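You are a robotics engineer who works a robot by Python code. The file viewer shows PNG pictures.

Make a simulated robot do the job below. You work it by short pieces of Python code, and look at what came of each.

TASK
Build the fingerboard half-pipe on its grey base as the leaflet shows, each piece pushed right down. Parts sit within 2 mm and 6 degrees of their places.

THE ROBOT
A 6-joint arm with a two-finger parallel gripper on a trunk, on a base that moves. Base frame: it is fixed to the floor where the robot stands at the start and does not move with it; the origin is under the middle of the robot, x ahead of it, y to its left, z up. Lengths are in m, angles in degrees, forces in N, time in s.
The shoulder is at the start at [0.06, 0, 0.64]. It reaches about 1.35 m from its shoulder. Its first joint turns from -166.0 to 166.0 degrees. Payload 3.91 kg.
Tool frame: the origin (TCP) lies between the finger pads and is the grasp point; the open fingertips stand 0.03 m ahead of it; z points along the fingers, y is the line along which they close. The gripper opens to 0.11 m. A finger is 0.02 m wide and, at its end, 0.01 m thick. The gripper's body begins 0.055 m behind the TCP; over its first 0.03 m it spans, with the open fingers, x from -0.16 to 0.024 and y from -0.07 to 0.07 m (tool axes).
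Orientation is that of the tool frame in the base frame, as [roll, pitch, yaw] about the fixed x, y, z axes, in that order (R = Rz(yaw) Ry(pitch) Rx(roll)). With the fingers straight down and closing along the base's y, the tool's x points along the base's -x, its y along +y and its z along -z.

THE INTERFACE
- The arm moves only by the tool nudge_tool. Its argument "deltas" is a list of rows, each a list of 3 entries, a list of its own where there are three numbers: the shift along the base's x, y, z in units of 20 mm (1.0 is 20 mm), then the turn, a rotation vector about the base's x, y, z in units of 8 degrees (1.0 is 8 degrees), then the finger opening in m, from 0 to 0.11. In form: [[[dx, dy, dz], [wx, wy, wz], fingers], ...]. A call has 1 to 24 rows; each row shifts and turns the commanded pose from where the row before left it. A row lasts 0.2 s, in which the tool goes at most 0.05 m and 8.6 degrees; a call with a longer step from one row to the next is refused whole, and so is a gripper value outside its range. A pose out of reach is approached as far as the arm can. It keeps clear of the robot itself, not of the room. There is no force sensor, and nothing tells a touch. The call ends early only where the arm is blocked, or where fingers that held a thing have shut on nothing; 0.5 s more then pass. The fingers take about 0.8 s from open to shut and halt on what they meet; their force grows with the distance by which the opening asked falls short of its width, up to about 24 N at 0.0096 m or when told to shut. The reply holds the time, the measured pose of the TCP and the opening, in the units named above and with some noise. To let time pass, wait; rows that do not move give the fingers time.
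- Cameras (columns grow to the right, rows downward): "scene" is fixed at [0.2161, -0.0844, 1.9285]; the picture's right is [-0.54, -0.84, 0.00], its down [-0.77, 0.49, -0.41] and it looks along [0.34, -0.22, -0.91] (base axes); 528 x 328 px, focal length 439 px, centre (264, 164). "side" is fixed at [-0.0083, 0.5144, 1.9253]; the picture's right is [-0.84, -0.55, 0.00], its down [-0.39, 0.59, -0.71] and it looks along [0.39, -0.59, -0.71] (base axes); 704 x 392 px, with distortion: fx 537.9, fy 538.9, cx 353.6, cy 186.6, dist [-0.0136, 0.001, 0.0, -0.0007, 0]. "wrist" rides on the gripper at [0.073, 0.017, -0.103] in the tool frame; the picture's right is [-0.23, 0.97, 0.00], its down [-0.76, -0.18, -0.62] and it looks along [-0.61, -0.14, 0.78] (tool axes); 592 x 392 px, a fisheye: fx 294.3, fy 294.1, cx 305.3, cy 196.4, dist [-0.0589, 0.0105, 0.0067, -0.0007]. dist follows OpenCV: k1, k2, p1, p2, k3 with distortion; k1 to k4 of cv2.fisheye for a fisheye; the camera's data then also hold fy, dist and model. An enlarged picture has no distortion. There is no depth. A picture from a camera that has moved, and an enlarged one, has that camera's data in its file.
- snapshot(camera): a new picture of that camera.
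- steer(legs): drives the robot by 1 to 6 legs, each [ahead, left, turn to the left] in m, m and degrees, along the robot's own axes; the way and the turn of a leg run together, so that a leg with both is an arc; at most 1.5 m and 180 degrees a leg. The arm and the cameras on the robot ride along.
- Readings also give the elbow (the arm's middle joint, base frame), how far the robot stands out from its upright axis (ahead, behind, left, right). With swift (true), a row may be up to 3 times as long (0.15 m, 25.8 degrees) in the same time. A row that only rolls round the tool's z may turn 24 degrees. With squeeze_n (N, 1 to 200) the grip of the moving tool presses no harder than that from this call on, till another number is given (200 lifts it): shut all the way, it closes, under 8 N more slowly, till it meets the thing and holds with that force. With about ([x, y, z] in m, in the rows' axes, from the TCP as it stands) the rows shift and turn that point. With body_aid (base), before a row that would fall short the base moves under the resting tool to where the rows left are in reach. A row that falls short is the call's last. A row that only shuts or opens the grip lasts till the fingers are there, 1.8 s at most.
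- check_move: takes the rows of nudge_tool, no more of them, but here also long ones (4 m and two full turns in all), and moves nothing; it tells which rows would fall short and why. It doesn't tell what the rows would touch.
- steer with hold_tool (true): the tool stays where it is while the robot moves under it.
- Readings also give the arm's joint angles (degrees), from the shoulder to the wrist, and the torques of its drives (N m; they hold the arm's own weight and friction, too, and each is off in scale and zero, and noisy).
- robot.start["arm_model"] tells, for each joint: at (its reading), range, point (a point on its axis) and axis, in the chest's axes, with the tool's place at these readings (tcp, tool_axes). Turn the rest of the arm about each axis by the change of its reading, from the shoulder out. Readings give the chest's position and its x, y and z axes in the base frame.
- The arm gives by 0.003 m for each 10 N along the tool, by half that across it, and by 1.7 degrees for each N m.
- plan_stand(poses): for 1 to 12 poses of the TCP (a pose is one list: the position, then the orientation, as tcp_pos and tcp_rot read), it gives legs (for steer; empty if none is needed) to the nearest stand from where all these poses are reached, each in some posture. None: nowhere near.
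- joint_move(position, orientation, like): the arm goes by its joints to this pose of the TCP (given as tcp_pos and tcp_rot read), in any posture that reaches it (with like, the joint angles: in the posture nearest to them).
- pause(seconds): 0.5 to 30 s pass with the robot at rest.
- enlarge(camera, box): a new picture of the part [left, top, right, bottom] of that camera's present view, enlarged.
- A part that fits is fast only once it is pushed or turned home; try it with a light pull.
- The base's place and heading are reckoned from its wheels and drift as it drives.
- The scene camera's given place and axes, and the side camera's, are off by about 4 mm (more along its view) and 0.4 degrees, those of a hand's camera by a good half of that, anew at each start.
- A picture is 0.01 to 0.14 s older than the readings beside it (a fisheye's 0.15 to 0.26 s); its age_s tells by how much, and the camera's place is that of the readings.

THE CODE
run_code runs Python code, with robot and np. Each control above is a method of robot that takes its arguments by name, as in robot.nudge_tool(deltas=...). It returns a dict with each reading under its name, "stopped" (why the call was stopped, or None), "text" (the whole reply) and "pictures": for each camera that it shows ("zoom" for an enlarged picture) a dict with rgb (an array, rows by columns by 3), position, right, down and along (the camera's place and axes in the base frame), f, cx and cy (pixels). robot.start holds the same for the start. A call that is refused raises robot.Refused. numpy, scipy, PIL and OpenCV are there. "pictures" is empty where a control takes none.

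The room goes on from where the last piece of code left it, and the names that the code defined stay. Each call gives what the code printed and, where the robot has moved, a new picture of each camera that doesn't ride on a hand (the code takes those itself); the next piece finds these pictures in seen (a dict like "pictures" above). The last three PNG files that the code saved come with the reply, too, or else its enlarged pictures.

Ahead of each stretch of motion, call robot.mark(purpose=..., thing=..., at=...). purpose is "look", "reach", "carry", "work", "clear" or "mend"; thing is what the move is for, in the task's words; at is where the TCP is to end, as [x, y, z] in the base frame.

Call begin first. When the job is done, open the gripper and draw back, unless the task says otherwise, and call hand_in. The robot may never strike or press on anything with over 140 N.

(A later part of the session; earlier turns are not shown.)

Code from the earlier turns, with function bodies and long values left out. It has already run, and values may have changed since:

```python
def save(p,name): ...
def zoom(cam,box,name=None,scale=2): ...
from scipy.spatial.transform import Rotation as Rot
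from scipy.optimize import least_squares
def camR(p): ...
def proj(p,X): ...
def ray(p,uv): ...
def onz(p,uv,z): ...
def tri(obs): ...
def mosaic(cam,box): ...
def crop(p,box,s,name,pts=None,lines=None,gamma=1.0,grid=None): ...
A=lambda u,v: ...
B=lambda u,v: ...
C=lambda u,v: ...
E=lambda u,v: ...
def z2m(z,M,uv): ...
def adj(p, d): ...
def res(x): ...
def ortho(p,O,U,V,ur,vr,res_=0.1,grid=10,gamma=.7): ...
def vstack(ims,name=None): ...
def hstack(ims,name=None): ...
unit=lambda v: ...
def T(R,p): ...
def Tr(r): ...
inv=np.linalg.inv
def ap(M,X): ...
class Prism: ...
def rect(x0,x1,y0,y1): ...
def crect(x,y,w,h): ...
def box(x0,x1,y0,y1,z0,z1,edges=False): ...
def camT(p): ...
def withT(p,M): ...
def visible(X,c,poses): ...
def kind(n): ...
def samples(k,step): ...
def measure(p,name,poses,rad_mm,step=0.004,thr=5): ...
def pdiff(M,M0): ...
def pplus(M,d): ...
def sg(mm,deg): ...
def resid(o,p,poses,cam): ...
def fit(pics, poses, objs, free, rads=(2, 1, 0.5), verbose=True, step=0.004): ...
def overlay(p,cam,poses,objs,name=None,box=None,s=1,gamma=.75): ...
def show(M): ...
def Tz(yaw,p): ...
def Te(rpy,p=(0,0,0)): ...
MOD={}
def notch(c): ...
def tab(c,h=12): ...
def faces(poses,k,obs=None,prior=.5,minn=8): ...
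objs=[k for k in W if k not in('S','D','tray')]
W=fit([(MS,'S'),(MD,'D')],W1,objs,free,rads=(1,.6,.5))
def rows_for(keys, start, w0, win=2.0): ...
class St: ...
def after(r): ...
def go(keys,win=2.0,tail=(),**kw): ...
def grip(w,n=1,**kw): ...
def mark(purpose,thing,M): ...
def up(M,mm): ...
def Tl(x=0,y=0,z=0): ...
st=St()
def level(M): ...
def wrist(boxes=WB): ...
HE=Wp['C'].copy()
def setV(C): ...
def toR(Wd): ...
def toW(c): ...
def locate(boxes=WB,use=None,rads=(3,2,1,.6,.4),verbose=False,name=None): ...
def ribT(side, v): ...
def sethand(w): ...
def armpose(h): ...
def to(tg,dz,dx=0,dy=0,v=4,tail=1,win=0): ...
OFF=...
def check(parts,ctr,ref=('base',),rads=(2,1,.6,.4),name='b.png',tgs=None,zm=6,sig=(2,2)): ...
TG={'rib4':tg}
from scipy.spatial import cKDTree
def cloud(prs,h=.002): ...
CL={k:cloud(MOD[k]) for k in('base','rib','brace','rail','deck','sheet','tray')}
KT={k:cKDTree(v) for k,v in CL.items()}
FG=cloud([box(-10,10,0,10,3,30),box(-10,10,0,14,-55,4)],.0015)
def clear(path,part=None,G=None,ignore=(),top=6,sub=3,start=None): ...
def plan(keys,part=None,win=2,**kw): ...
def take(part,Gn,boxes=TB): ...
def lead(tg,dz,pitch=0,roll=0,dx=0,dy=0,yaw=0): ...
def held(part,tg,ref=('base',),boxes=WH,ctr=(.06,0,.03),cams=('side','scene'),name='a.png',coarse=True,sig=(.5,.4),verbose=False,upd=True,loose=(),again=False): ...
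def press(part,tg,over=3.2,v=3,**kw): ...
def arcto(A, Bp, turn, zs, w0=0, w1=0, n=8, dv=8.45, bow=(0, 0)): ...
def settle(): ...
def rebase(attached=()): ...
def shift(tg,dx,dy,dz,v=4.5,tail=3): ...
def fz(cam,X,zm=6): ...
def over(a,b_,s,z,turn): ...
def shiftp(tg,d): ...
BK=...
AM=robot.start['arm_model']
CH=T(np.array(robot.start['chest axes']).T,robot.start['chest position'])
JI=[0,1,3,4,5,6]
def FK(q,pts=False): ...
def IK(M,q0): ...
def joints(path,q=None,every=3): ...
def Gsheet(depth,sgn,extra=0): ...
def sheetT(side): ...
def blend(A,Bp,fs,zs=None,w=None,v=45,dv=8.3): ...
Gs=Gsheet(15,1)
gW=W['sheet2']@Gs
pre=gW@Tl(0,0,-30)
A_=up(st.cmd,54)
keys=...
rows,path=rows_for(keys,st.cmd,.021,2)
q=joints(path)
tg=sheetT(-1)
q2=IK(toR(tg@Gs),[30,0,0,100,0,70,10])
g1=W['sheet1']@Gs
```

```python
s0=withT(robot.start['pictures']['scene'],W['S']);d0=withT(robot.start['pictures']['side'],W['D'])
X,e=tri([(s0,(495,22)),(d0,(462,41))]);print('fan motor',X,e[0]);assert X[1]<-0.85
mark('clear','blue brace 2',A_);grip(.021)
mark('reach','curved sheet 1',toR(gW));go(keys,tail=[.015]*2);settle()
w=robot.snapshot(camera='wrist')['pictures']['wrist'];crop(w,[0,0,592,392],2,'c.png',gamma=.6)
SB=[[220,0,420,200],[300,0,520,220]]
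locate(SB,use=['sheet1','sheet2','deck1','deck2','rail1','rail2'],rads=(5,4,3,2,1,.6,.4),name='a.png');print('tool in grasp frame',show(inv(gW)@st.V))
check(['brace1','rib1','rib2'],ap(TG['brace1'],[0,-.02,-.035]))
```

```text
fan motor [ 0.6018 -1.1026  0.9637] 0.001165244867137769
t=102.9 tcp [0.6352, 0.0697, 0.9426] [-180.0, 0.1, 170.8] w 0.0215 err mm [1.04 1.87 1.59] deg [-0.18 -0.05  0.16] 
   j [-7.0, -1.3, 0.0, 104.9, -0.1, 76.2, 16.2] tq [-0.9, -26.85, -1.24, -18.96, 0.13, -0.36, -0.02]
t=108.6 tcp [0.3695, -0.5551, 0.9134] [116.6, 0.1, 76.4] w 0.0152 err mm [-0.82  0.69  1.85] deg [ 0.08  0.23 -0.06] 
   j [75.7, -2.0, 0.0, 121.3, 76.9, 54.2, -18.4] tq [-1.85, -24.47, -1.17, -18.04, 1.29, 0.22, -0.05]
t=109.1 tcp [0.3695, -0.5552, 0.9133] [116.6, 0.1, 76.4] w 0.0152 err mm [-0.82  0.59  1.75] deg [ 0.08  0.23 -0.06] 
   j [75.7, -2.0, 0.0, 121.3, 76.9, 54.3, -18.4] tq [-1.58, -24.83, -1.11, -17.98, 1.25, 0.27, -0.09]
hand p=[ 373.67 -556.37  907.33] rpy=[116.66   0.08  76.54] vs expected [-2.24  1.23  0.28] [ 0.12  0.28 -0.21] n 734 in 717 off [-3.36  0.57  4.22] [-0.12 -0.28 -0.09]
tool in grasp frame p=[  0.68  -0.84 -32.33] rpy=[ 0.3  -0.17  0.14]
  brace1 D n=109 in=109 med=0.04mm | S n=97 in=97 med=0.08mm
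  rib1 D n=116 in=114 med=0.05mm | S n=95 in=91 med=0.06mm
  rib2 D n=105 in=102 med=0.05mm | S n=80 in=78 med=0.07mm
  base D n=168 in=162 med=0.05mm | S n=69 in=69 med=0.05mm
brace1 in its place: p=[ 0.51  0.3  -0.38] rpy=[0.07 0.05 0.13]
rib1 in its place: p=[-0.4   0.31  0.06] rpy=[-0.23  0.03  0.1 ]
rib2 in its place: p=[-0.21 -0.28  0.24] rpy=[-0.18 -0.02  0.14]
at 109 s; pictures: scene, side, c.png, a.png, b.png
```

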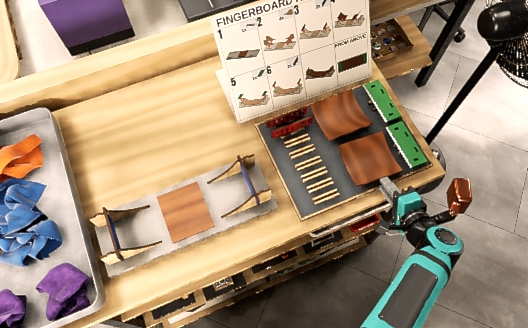

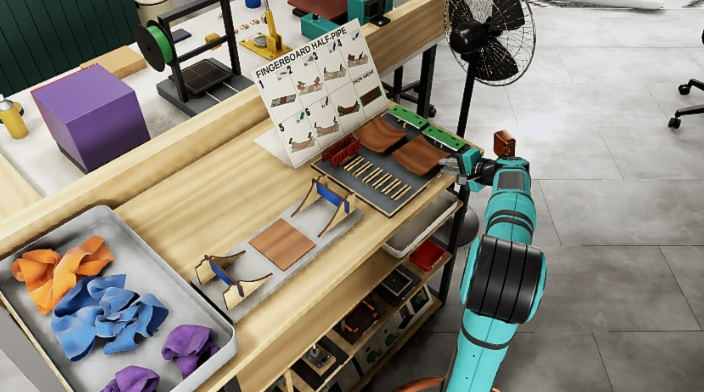

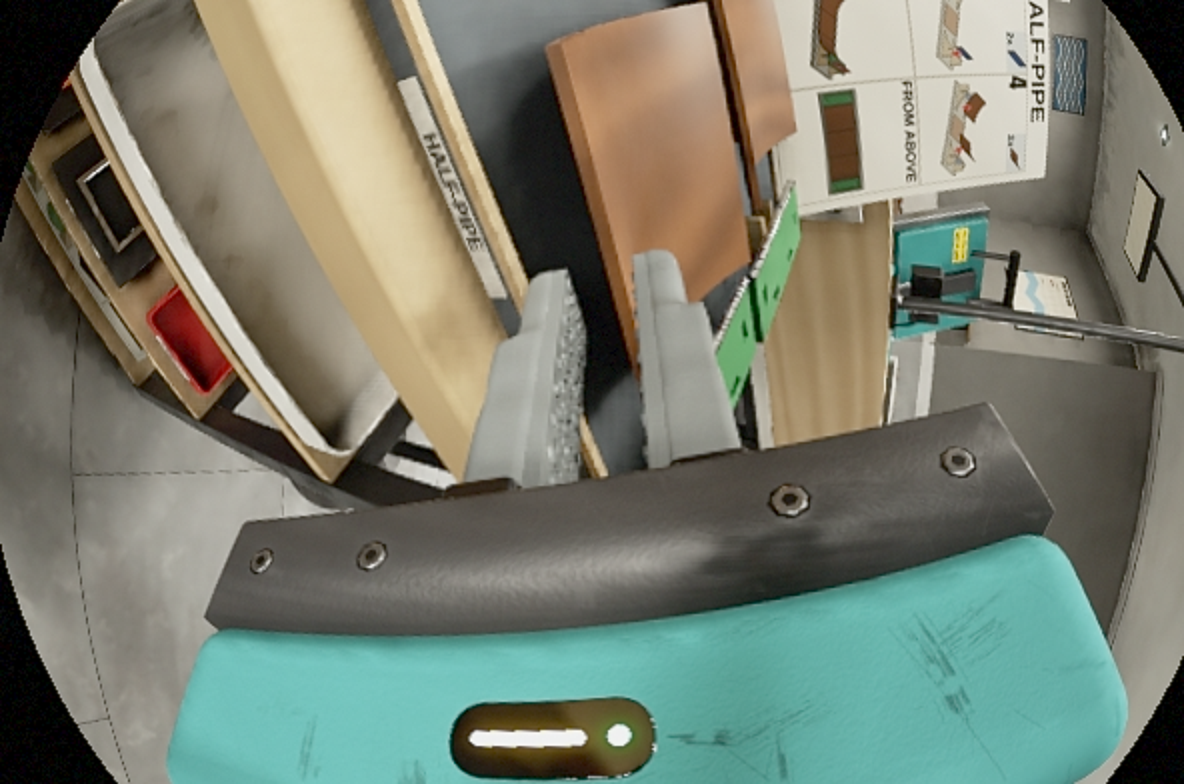

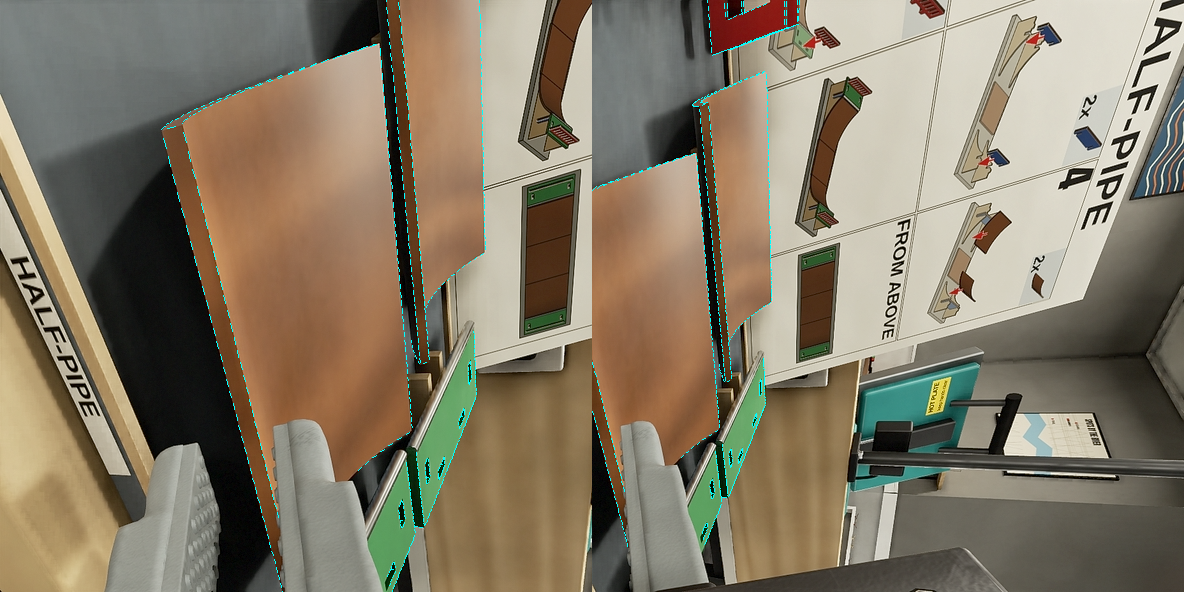

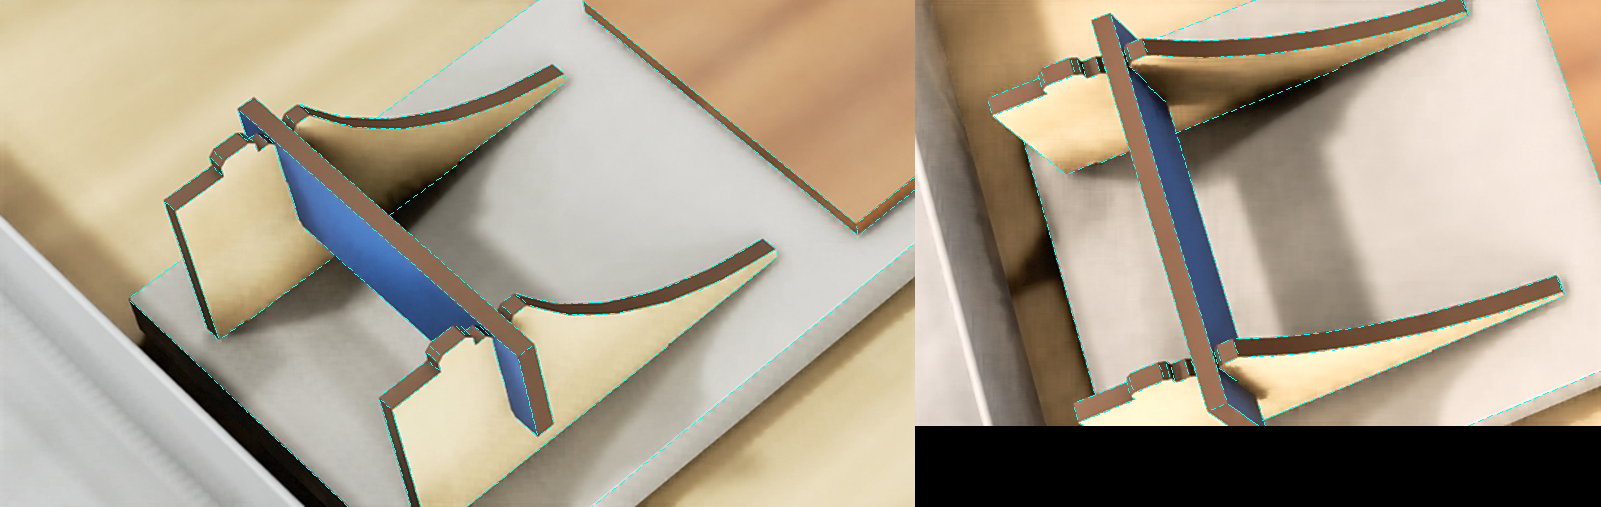

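```python
z=zoom('wrist',[455,35,520,100]);z2=zoom('wrist',[400,35,465,105]);z3=zoom('wrist',[270,70,320,140]);z4=zoom('wrist',[345,20,395,130])
hstack([crop(z,[0,0,592,592],1.5,None).rotate(90),crop(z2,[0,0,592,592],1.5,None).rotate(90)],'a.png')
hstack([crop(z3,[0,0,592,592],1.3,None,gamma=.45),crop(z4,[0,0,592,592],1.3,None,gamma=.4)],'b.png')
```

```text
at 109 s; pictures: a.png, b.png
```

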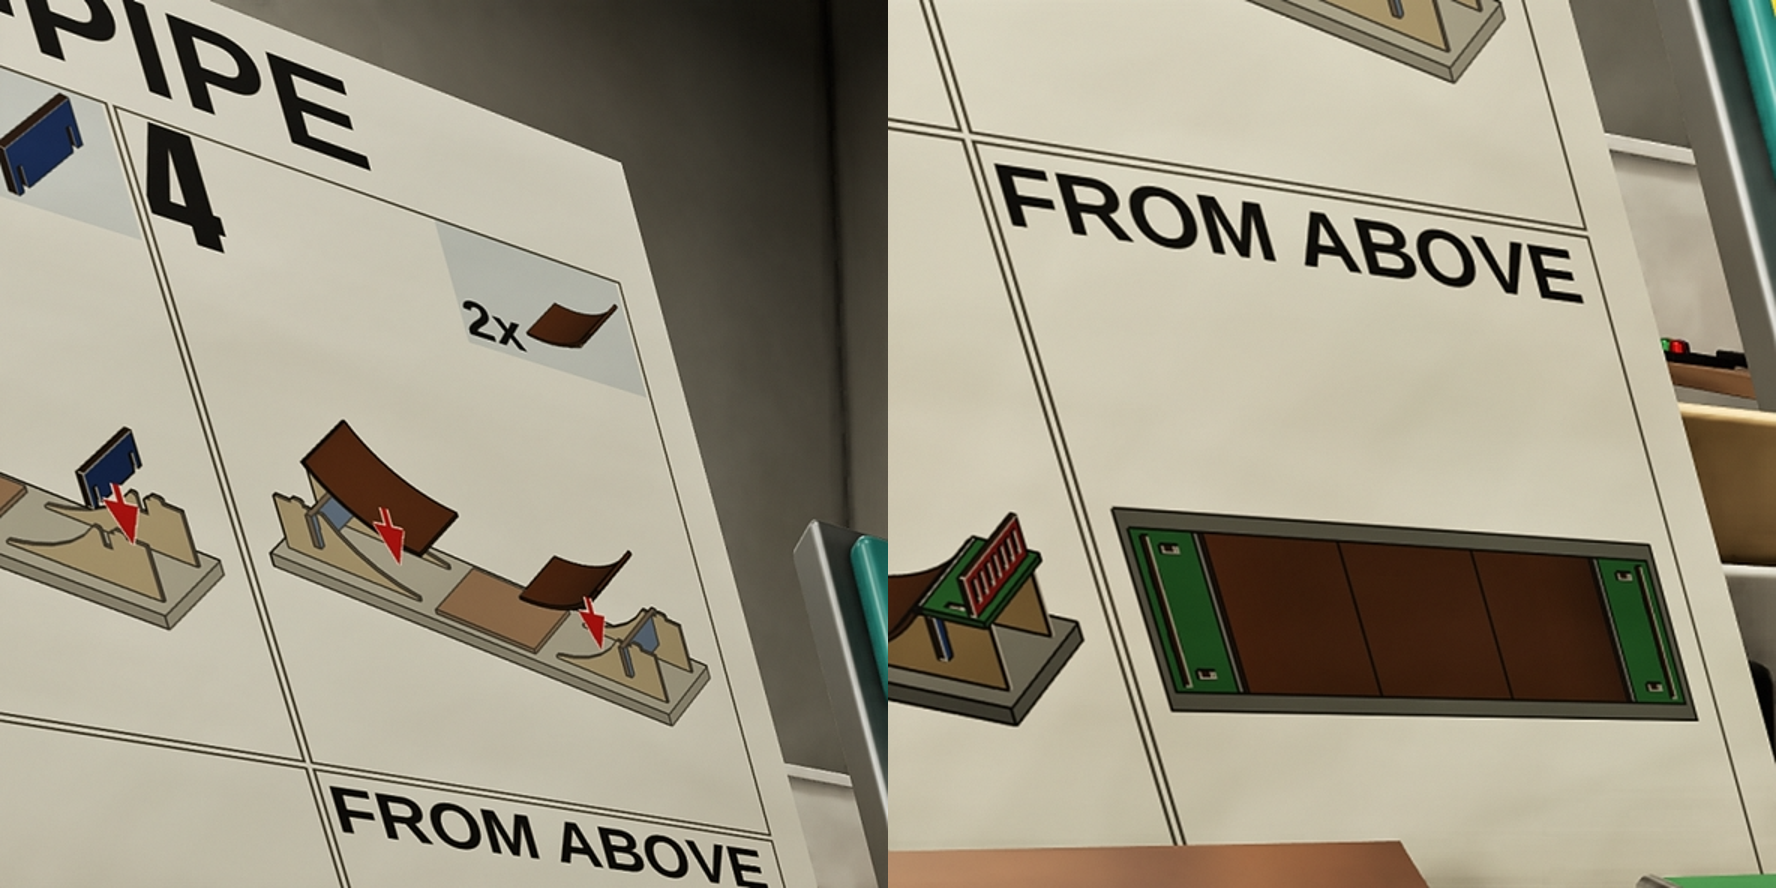

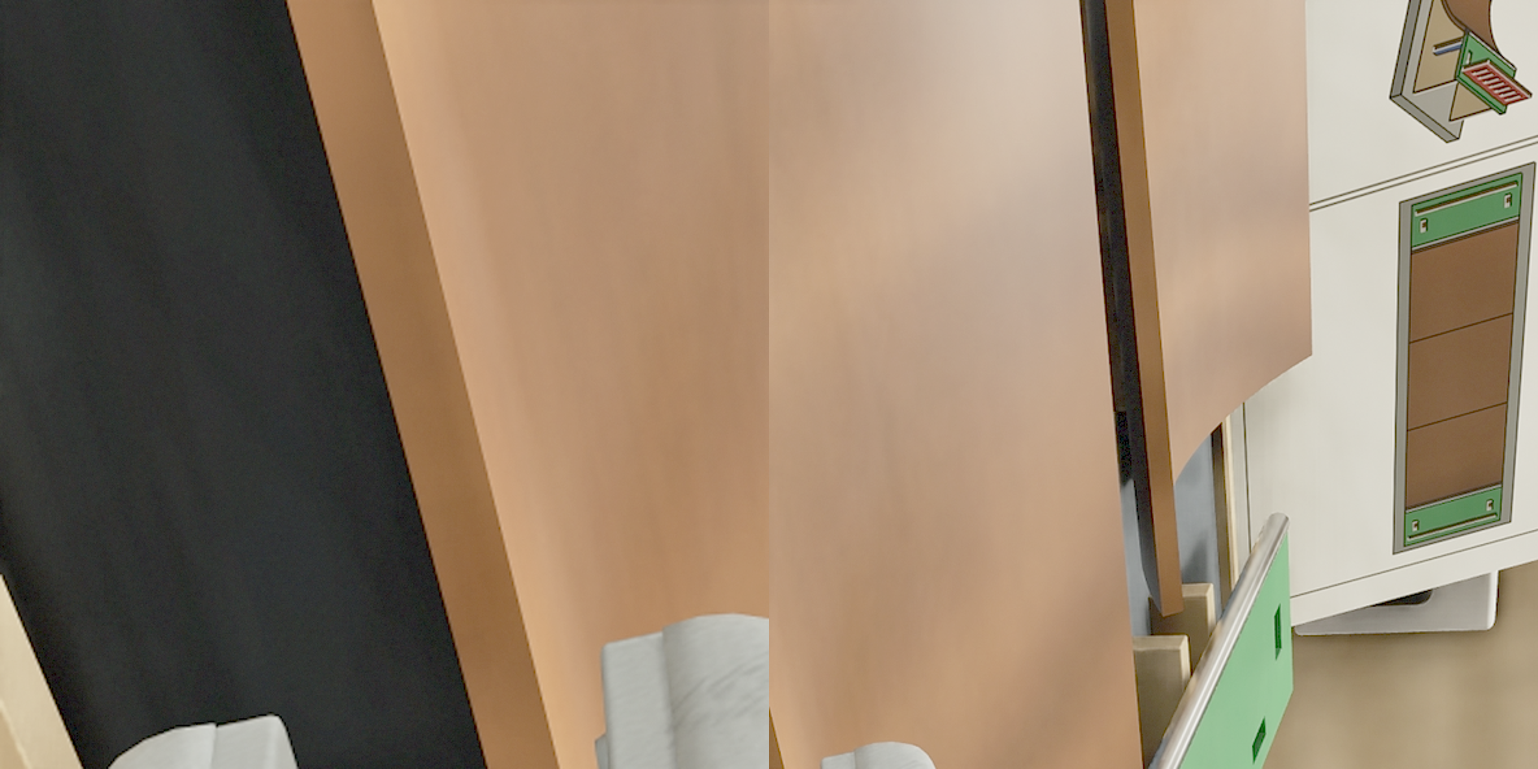

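```python
def wz(pz,uv,half=24):
    o,d=ray(pz,uv);w_=robot.snapshot(camera='wrist')['pictures']['wrist'];u,v=proj(w_,o+d)[0]
    return zoom('wrist',[float(u-half),float(max(0,v-half)),float(u+half),float(v+half)])
def unrot(x,y):return np.array([888-y,x])/1.5
za=wz(z,unrot(580,460));zb=wz(z,unrot(380,500))
def around(p,pz,uv,h,s):
    o,d=ray(pz,uv);u,v=proj(p,o+d)[0];return crop(p,[u-h,v-h,u+h,v+h],s,None,gamma=.55).rotate(90)
hstack([around(za,z,unrot(575,330),55,5.5),around(za,z,unrot(578,590),60,5),around(zb,z,unrot(380,490),85,3.5)],'a.png')
ims=[zoom('wrist',[352,70,392,125]) for i in range(1)]
crop(ims[0],[150,0,450,592],2,'b.png',gamma=.3)
```

```text
at 109 s; pictures: a.png, b.png
```

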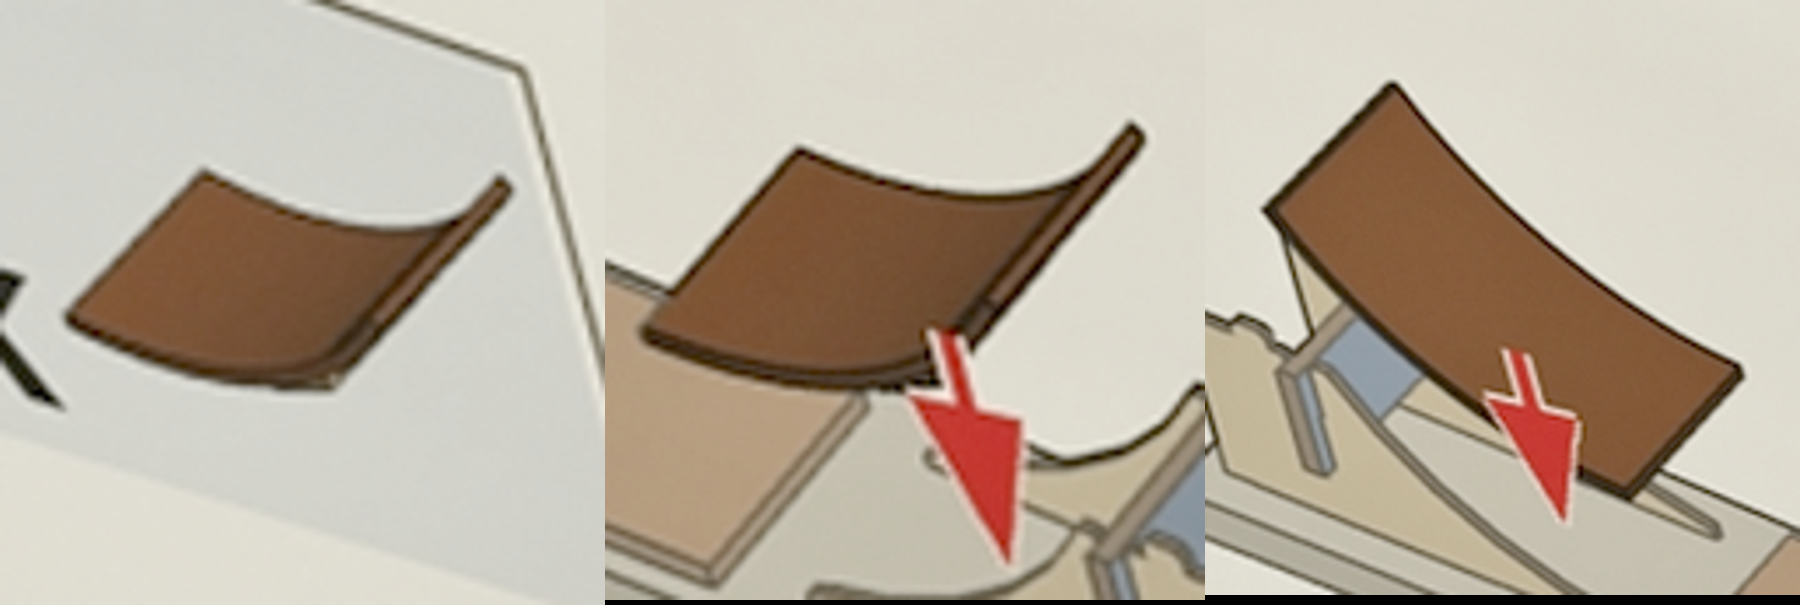

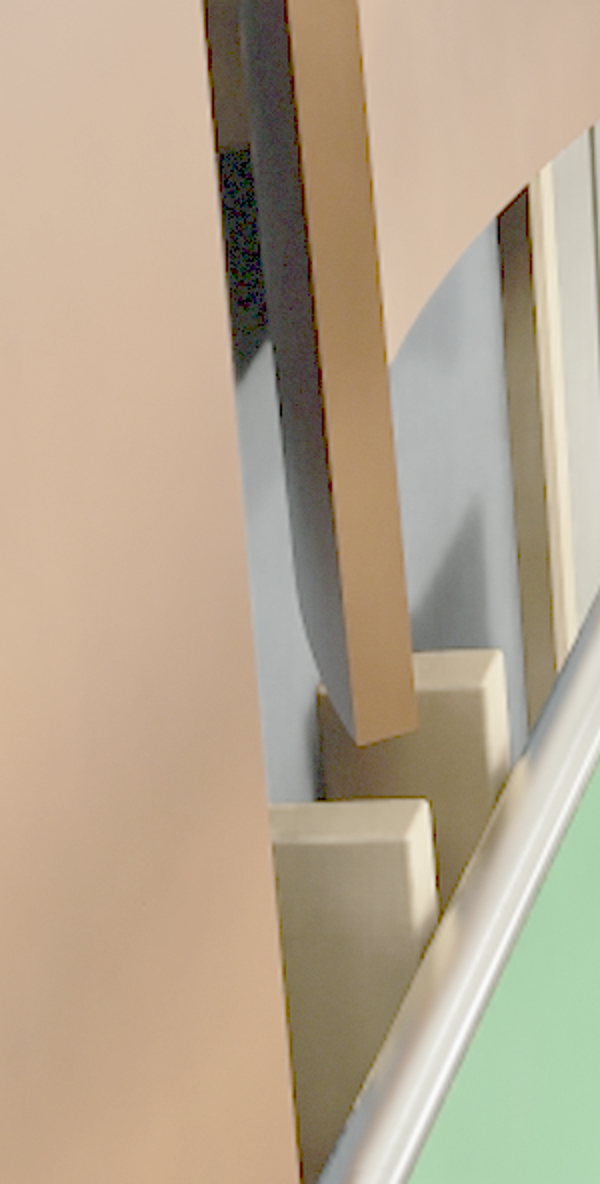

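```python
Cw=st.V@HE;print('camera in sheet1',ap(inv(W['sheet1']),Cw[:3,3])*1000)
w_=robot.snapshot(camera='wrist')['pictures']['wrist']
def wz3(X,half=26):
    u,v=proj(withT(w_,st.V@HE),X)[0];v=max(v,half)
    return withT(zoom('wrist',[float(u-half),float(v-half),float(u+half),float(v+half)]),st.V@HE)
S1=W['sheet1'];ims=[]
for y in(-48,-10,40):
    p=wz3(ap(S1,[.02,y/1000,-.005]));ims.append(ortho(p,ap(S1,[.022,0,0]),S1[:3,1],S1[:3,2],(-75,75),(-14,12),.1,gamma=.33))
vstack(ims,'a.png')
# leaflet icon: affine camera from the sheet's corners and the low point of its near edge
Pm=np.array([[-60,-65,16.08],[-60,65,16.08],[60,65,16.08],[60,-65,16.08]]);pi_=np.array([[67,315],[204,171],[502,176],[369,317]])
Aa=np.linalg.lstsq(np.c_[Pm[:,:2],np.ones(4)],pi_,rcond=None)[0];print(Aa)
arcpts=np.array([[260,198],[320,219],[380,230],[430,228],[465,218]])
xs=np.linspace(-60,60,400);zs_=120-np.sqrt(120**2-xs**2)-16.08
def f(vz):
    c=np.c_[xs,np.full(400,65),np.ones(400)]@Aa+zs_[:,None]*vz;return [np.linalg.norm(c-a,axis=1).min() for a in arcpts]
vz=least_squares(f,[-3,-3.3]).x;print(vz,f(vz))
for yy in(-46.5,):
    print('cleat corner x,z',np.linalg.solve(np.c_[Aa[0],vz],np.array([334,388])-Aa[2]-yy*Aa[1])+[0,16.08])
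```

```text
camera in sheet1 [330.2783 -77.1101  95.7917]
[[  2.5      0.0292]
 [  1.0385  -1.0962]
 [285.5    244.75  ]]
[-2.8571 -3.5783] [np.float64(0.4591629420283407), np.float64(0.47377130055091493), np.float64(0.12709594770232888), np.float64(0.7944147716424308), np.float64(0.6855462449818058)]
cleat corner x,z [ 9.3304 -9.6325]
at 109 s; pictures: a.png
```

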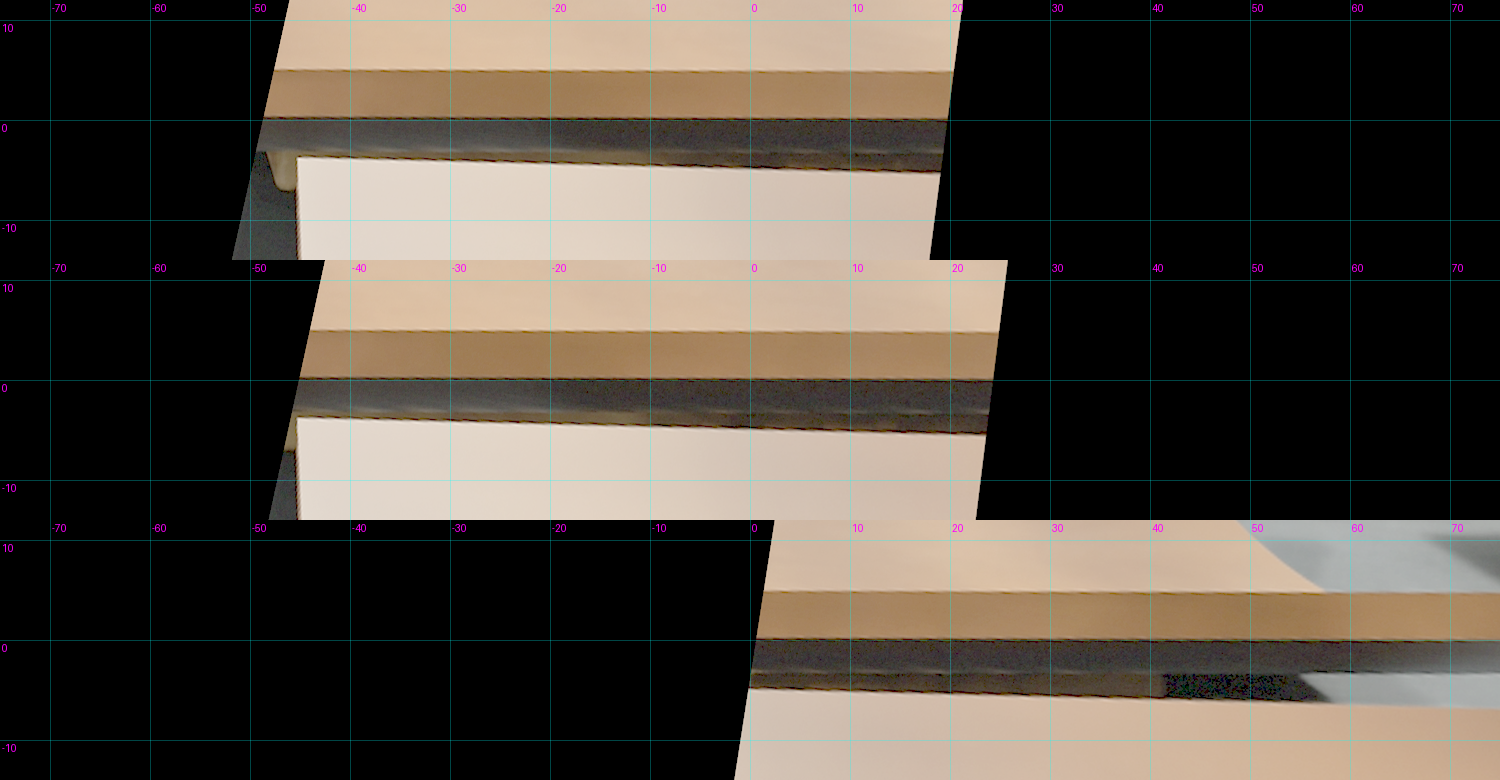

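```python
MOD['sheet']=MOD['sheet'][:1]+[box(-9,9,-46.5,46.5,-11.4,-4.2)];CL['sheet']=cloud(MOD['sheet']);KT['sheet']=cKDTree(CL['sheet'])
go([(toR(gW@Tl(0,0,-22)),.015,10),(toR(gW),.015,8)],win=1,tail=[.015]*3)
locate(SB,use=['sheet1','sheet2','deck1','deck2','rail1','rail2'],name='a.png');print('tool in grasp frame',show(inv(gW)@st.V))
p=fz('side',gW[:3,3]);crop(p,[0,0,704,390],1.8,'b.png',gamma=.7)
```

```text
t=110.8 tcp [0.3988, -0.5623, 0.9006] [116.2, 0.1, 76.3] w 0.0152 err mm [0.08 0.91 2.65] deg [ 0.11  0.12 -0.37] 
   j [72.9, 0.0, 0.0, 120.8, 79.6, 51.6, -20.1] tq [-1.18, -27.35, -1.43, -18.11, 1.26, 0.29, -0.08]
hand p=[ 403.42 -563.84  893.32] rpy=[116.26   0.2   76.53] vs expected [ 1.35 -0.06 -0.4 ] [-0.09 -0.08 -0.22] n 689 in 651 off [-4.7   0.63  4.62] [-0.02 -0.2   0.14]
tool in grasp frame p=[0.25 0.23 1.36] rpy=[-0.1  -0.23  0.03]
at 111 s; pictures: scene, side, a.png, b.png
```

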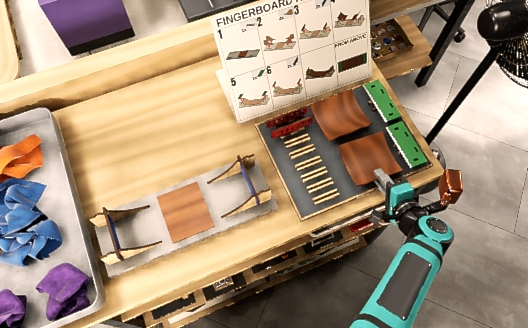

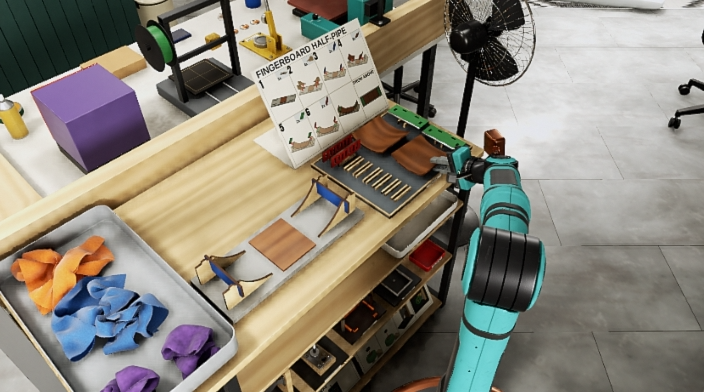

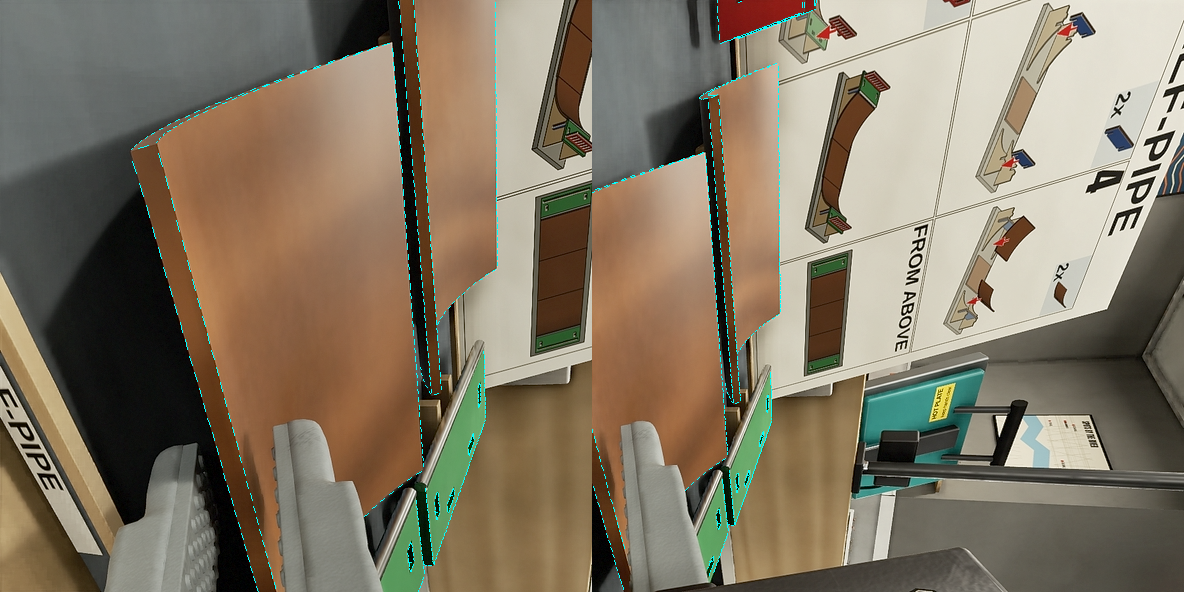

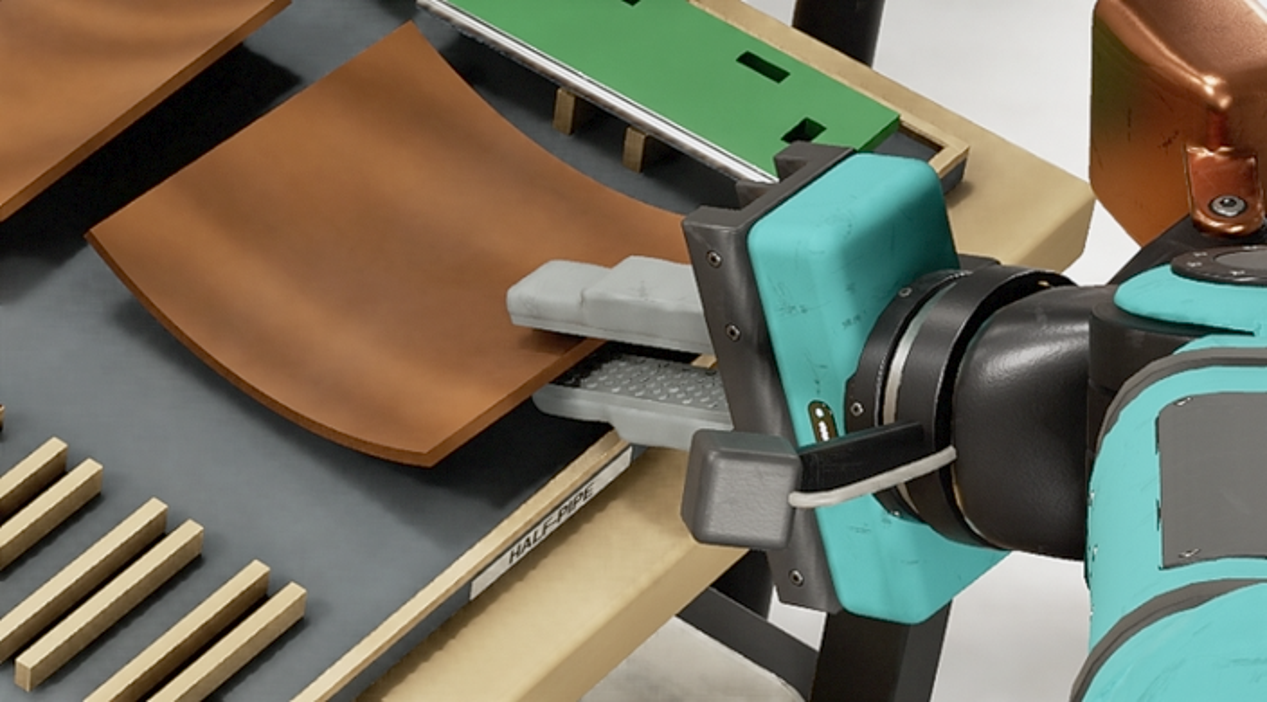

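```python
grip(0.0);objs.remove('sheet2');st.G=inv(W['sheet2'])@st.V;S2_0=W['sheet2'].copy()
st.key=np.array([[-.06,-.065,.016],[-.06,.065,.016],[0,0,-.008],[.06,0,.016]])
SK=dict(ref=('sheet1','deck1','deck2','rail1','rail2'),boxes=SB,ctr=(0,0,.008))
held('sheet2',S2_0,sig=(2,1.5),**SK)
```

```text
t=111.4 tcp [0.398, -0.5614, 0.9009] [116.2, 0.1, 76.5] w 0.0032 err mm [-0.72  1.81  2.95] deg [ 0.1   0.12 -0.17] 
   j [72.9, 0.1, 0.0, 120.7, 79.6, 51.8, -20.1] tq [-0.05, -25.77, -1.03, -16.91, 0.93, 0.13, -0.09]
hand vs expected [ 0.42 -0.4   0.55] [-0.01 -0.09  0.06] off [-5.12  1.03  4.08] [-0.01 -0.11  0.08] C.ref 467/486 C.part 172/181 D.ref 195/197 D.part 126/126 S.ref 36/38 S.part 133/152
  tool in part p=[72.99 -0.28 20.37] rpy=[115.7    0.13 -90.28]
  PART in target p=[-0.08  0.15 -0.14] rpy=[-0.07 -0.58  0.12] keys [[-0.11, 0.05, -0.67], [-0.37, 0.05, -0.83], [0.0, 0.14, -0.14], [-0.24, 0.29, 0.47]]
at 111 s; pictures: scene, side, a.png
```

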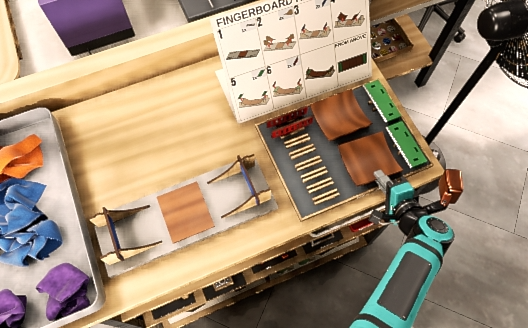

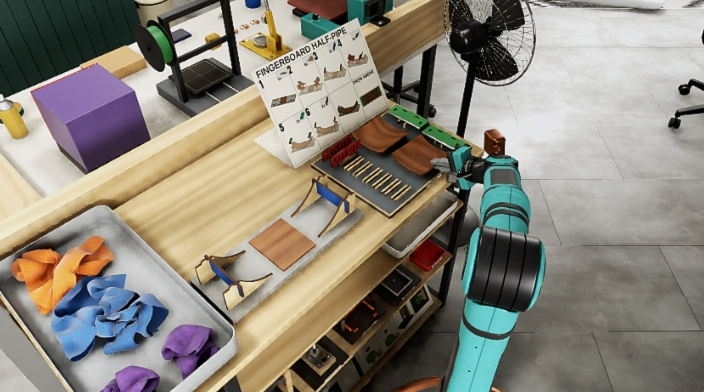

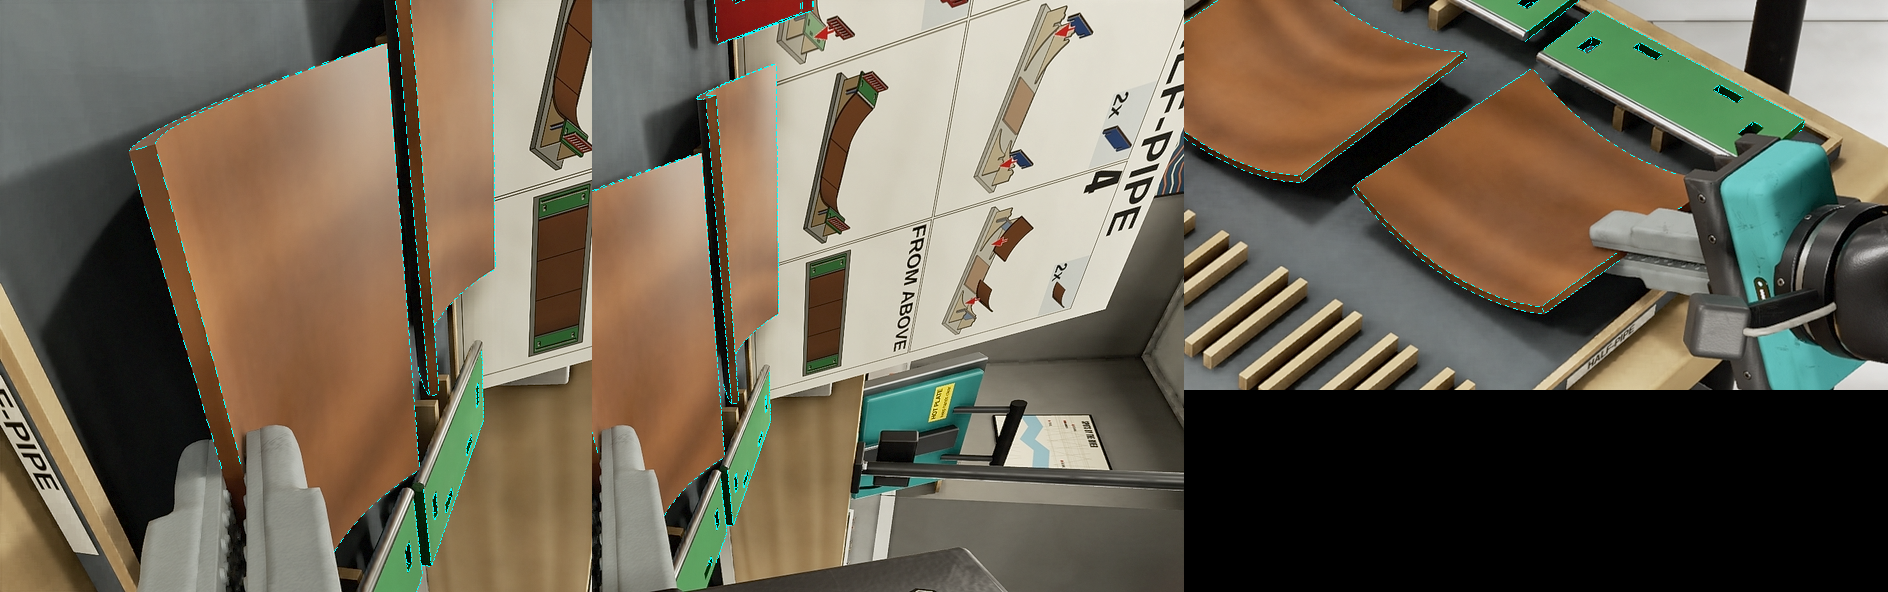

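```python
tg=TG['sheet2']=sheetT(-1)
mark('carry','curved sheet 1',toR(tg@st.G))
go([(up(st.cmd,25),0,12),(pplus(st.cmd,np.array([.004,.015,.11,0,0,0])),0,24)],tail=[0]*3)
pf=[(fz(c,ap(toW(st.cmd)@inv(st.G),[0,0,.008])),k) for c,k in(('side','D'),('scene','S'))]
h=toW(st.cmd);Wt=dict(W,hand=h,arm=armpose(h),sheet2=h@inv(st.G))
Wt=fit(pf,Wt,['sheet2'],{'sheet2':(Wt['sheet2'],sg(4,4))},rads=(6,4,3,2,1,.5));st.G=inv(Wt['sheet2'])@h;print(show(st.G))
hstack([overlay(p,c,Wt,['sheet2'],s=1.3) for p,c in pf],'a.png')
```

```text
t=113.7 tcp [0.4038, -0.5485, 1.0093] [116.2, 0.2, 76.5] w 0.0032 err mm [ 1.08 -0.29  1.35] deg [ 0.01  0.14 -0.17] 
   j [72.0, -4.9, 0.0, 113.8, 71.1, 53.9, -5.5] tq [-1.07, -23.71, -1.17, -19.34, 1.5, -0.02, -0.2]
  sheet2 D n=127 in=127 med=0.05mm | S n=141 in=129 med=0.08mm
p=[73.56 -0.95 21.14] rpy=[114.89   0.02 -90.2 ]
at 114 s; pictures: scene, side, a.png
```

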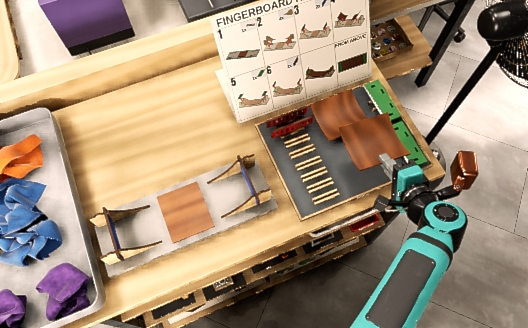

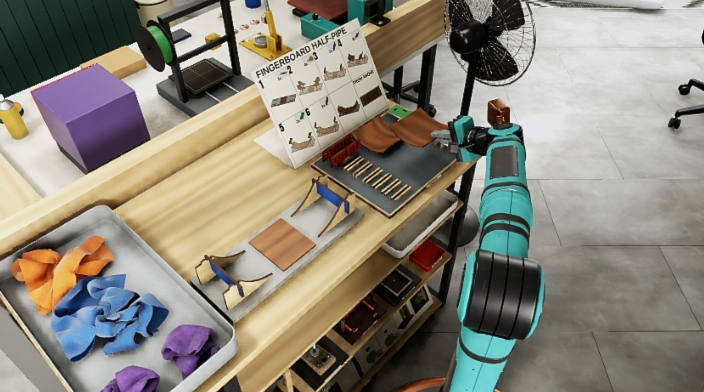

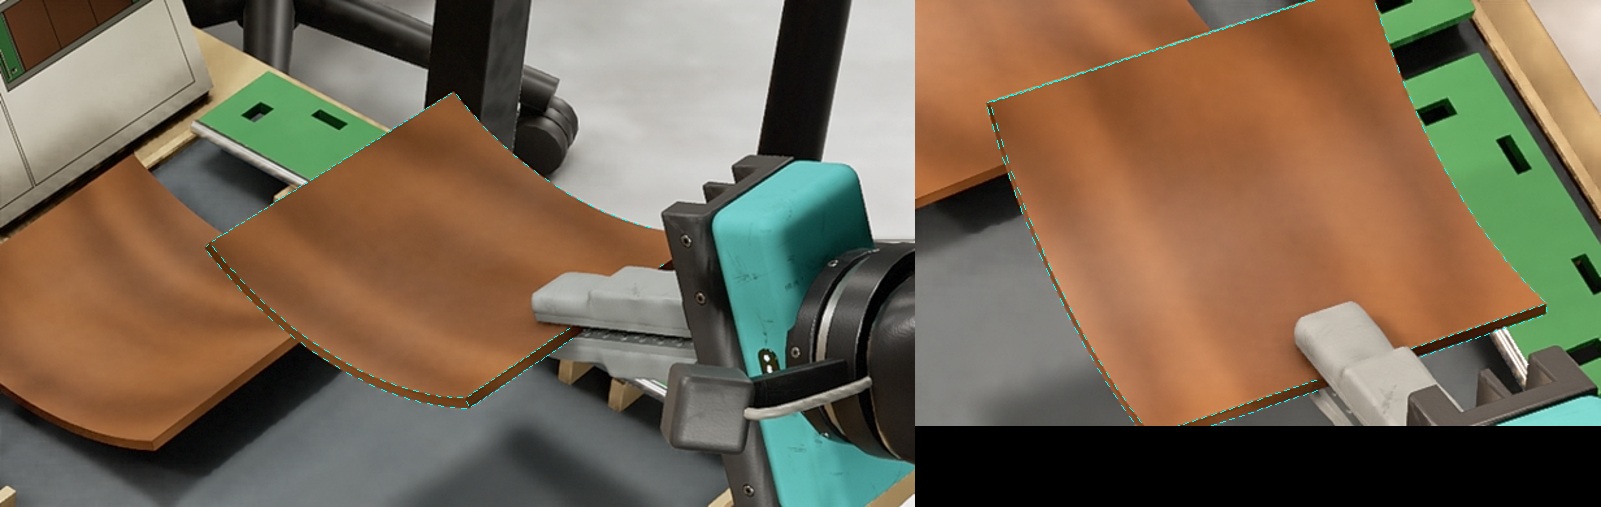

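```python
st.G[:3,3]=[.073,-.0003,.0202]
def rel(tg,al,du=.9,dz=-.5,dv=0):
    # sheet pose: lower edge in place, upper end tipped forward by al degrees
    F=tg@Tl(-62,0,12.61)@Te([0,30,0])
    return F@Tl(du,dv,dz)@Te([0,-al,0])@inv(F)@tg
def fgap(Mt,w,br):
    h=w/2;X=ap(inv(W[br])@Mt,np.r_[FG+[0,h,0],FG*[1,-1,1]-[0,h,0]]);s=np.sign(ap(inv(W[br]),W['base'][:3,3])[1])
    c=ap(inv(Mt)@W[br],[0,s*.003,0]);return round((abs(c[1])-h)*1000-10,2),round(c[2]*1000,1)
for al in(3,4,4.5,5,5.5):
    print(al,[fgap(rel(tg,al)@st.G,w,'brace2') for w in(.0032,.008,.012)])
st.off=np.r_[np.array([-4.2,1.2,4.0])/1000,np.radians([.1,-.05,-.3])]
hov=rel(tg,4.7,du=1.5,dz=12)@st.G
A_=st.cmd.copy();Bp=toR(rel(tg,4.7,du=-4,dz=42)@st.G)
keys=blend(A_,Bp,[(.3,.3,12),(.6,.62,26),(.85,.88,22),(1,1,0)],w=0,v=32,dv=7.5)+[(toR(hov),0,12)]
rows,path=rows_for(keys,st.cmd,0,2.5);clear(path,'sheet2',st.G,top=8);joints(path);print(robot.check_move(deltas=rows)['text'])
clear(path[:-5],'sheet2',st.G,top=8)
```

```text
3 [(np.float64(2.31), np.float64(12.3)), (np.float64(-0.09), np.float64(12.3)), (np.float64(-2.09), np.float64(12.3))]
4 [(np.float64(4.28), np.float64(13.5)), (np.float64(1.88), np.float64(13.5)), (np.float64(-0.12), np.float64(13.5))]
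4.5 [(np.float64(5.26), np.float64(14.0)), (np.float64(2.86), np.float64(14.0)), (np.float64(0.86), np.float64(14.0))]
5 [(np.float64(6.23), np.float64(14.6)), (np.float64(3.83), np.float64(14.6)), (np.float64(1.83), np.float64(14.6))]
5.5 [(np.float64(7.19), np.float64(15.2)), (np.float64(4.79), np.float64(15.2)), (np.float64(2.79), np.float64(15.2))]
rows 19 clearances: part-rib4 6.9@18; part-rib3 6.9@18; part-base 8.2@18; fingers-brace2 11.0@18; part-brace2 18.3@12
joints min [ 36.  -5.   0.  98.  27.  55. -29.] max [ 72.   3.   0. 114.  70.  93.  -6.] end [ 36.   3.   0. 100.  27.  91. -29.] max step [3.5 0.9 0.  1.6 3.3 3.6 1.8]
every row is in reach
rows 14 clearances: part-rib4 14.8@11; part-rib3 16.1@13; part-brace2 18.3@12
at 114 s; pictures: scene, side
```

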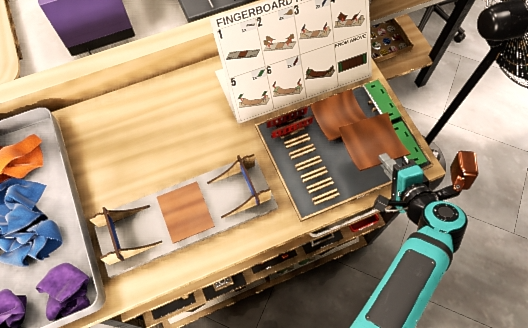

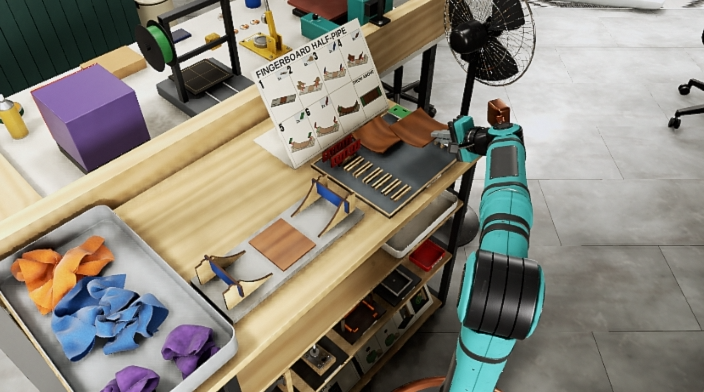

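```python
AL=4.2
hov=rel(tg,AL,du=1.5,dz=12)@st.G;Bp=toR(rel(tg,AL,du=-4,dz=44)@st.G)
keys=blend(A_,Bp,[(.3,.3,14),(.6,.62,30),(.85,.88,26),(1,1,0)],w=0,v=32,dv=7.5)+[(toR(hov),0,12)]
go(keys,win=2.5,tail=[0]*4)
w=robot.snapshot(camera='wrist')['pictures']['wrist'];crop(w,[0,0,592,392],2,'c.png',gamma=.7)
SK=dict(ref=('base','rib3','rib4','brace2'),boxes=[[200,0,400,170],[280,0,500,200],[120,0,330,220]],ctr=(-.01,0,.0))
R0=rel(tg,AL)
held('sheet2',R0,sig=(1.5,1.2),**SK)
def inbase(part,M):
    d=(ap(W[part],st.key)-ap(M,st.key))@W['base'][:3,:3]*1000;print('  keys off in base u,v,z',np.round(d,2).tolist());return d
inbase('sheet2',R0)
```

```text
t=118.4 tcp [0.5802, -0.2636, 0.9728] [149.1, 0.3, 170.5] w 0.0032 err mm [0.87 0.51 2.5 ] deg [-0.14 -0.12  0.11] 
   j [36.2, 2.7, 0.0, 100.4, 27.3, 91.4, -29.7] tq [-1.15, -31.34, -1.31, -19.08, 1.15, 0.23, -0.01]
hand vs expected [ 0.2  -1.53 -0.14] [-0.07 -0.01 -0.  ] off [-4.4   2.73  4.14] [ 0.17 -0.04 -0.3 ] C.ref 671/708 C.part 221/249 D.ref 203/233 D.part 165/167 S.ref 127/133 S.part 94/95
  tool in part p=[73.64 -0.31 20.41] rpy=[115.01   0.14 -90.29]
  PART in target p=[8.01 0.32 8.91] rpy=[-0.11  0.05  0.07] keys [[8.1, 0.28, 9.09], [7.94, 0.28, 8.83], [8.0, 0.3, 8.91], [8.02, 0.42, 8.86]]
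  keys off in base u,v,z [[-1.59, -0.28, 12.07], [-1.61, -0.28, 11.77], [-1.61, -0.3, 11.87], [-1.66, -0.42, 11.84]]
at 118 s; pictures: scene, side, c.png, a.png
```

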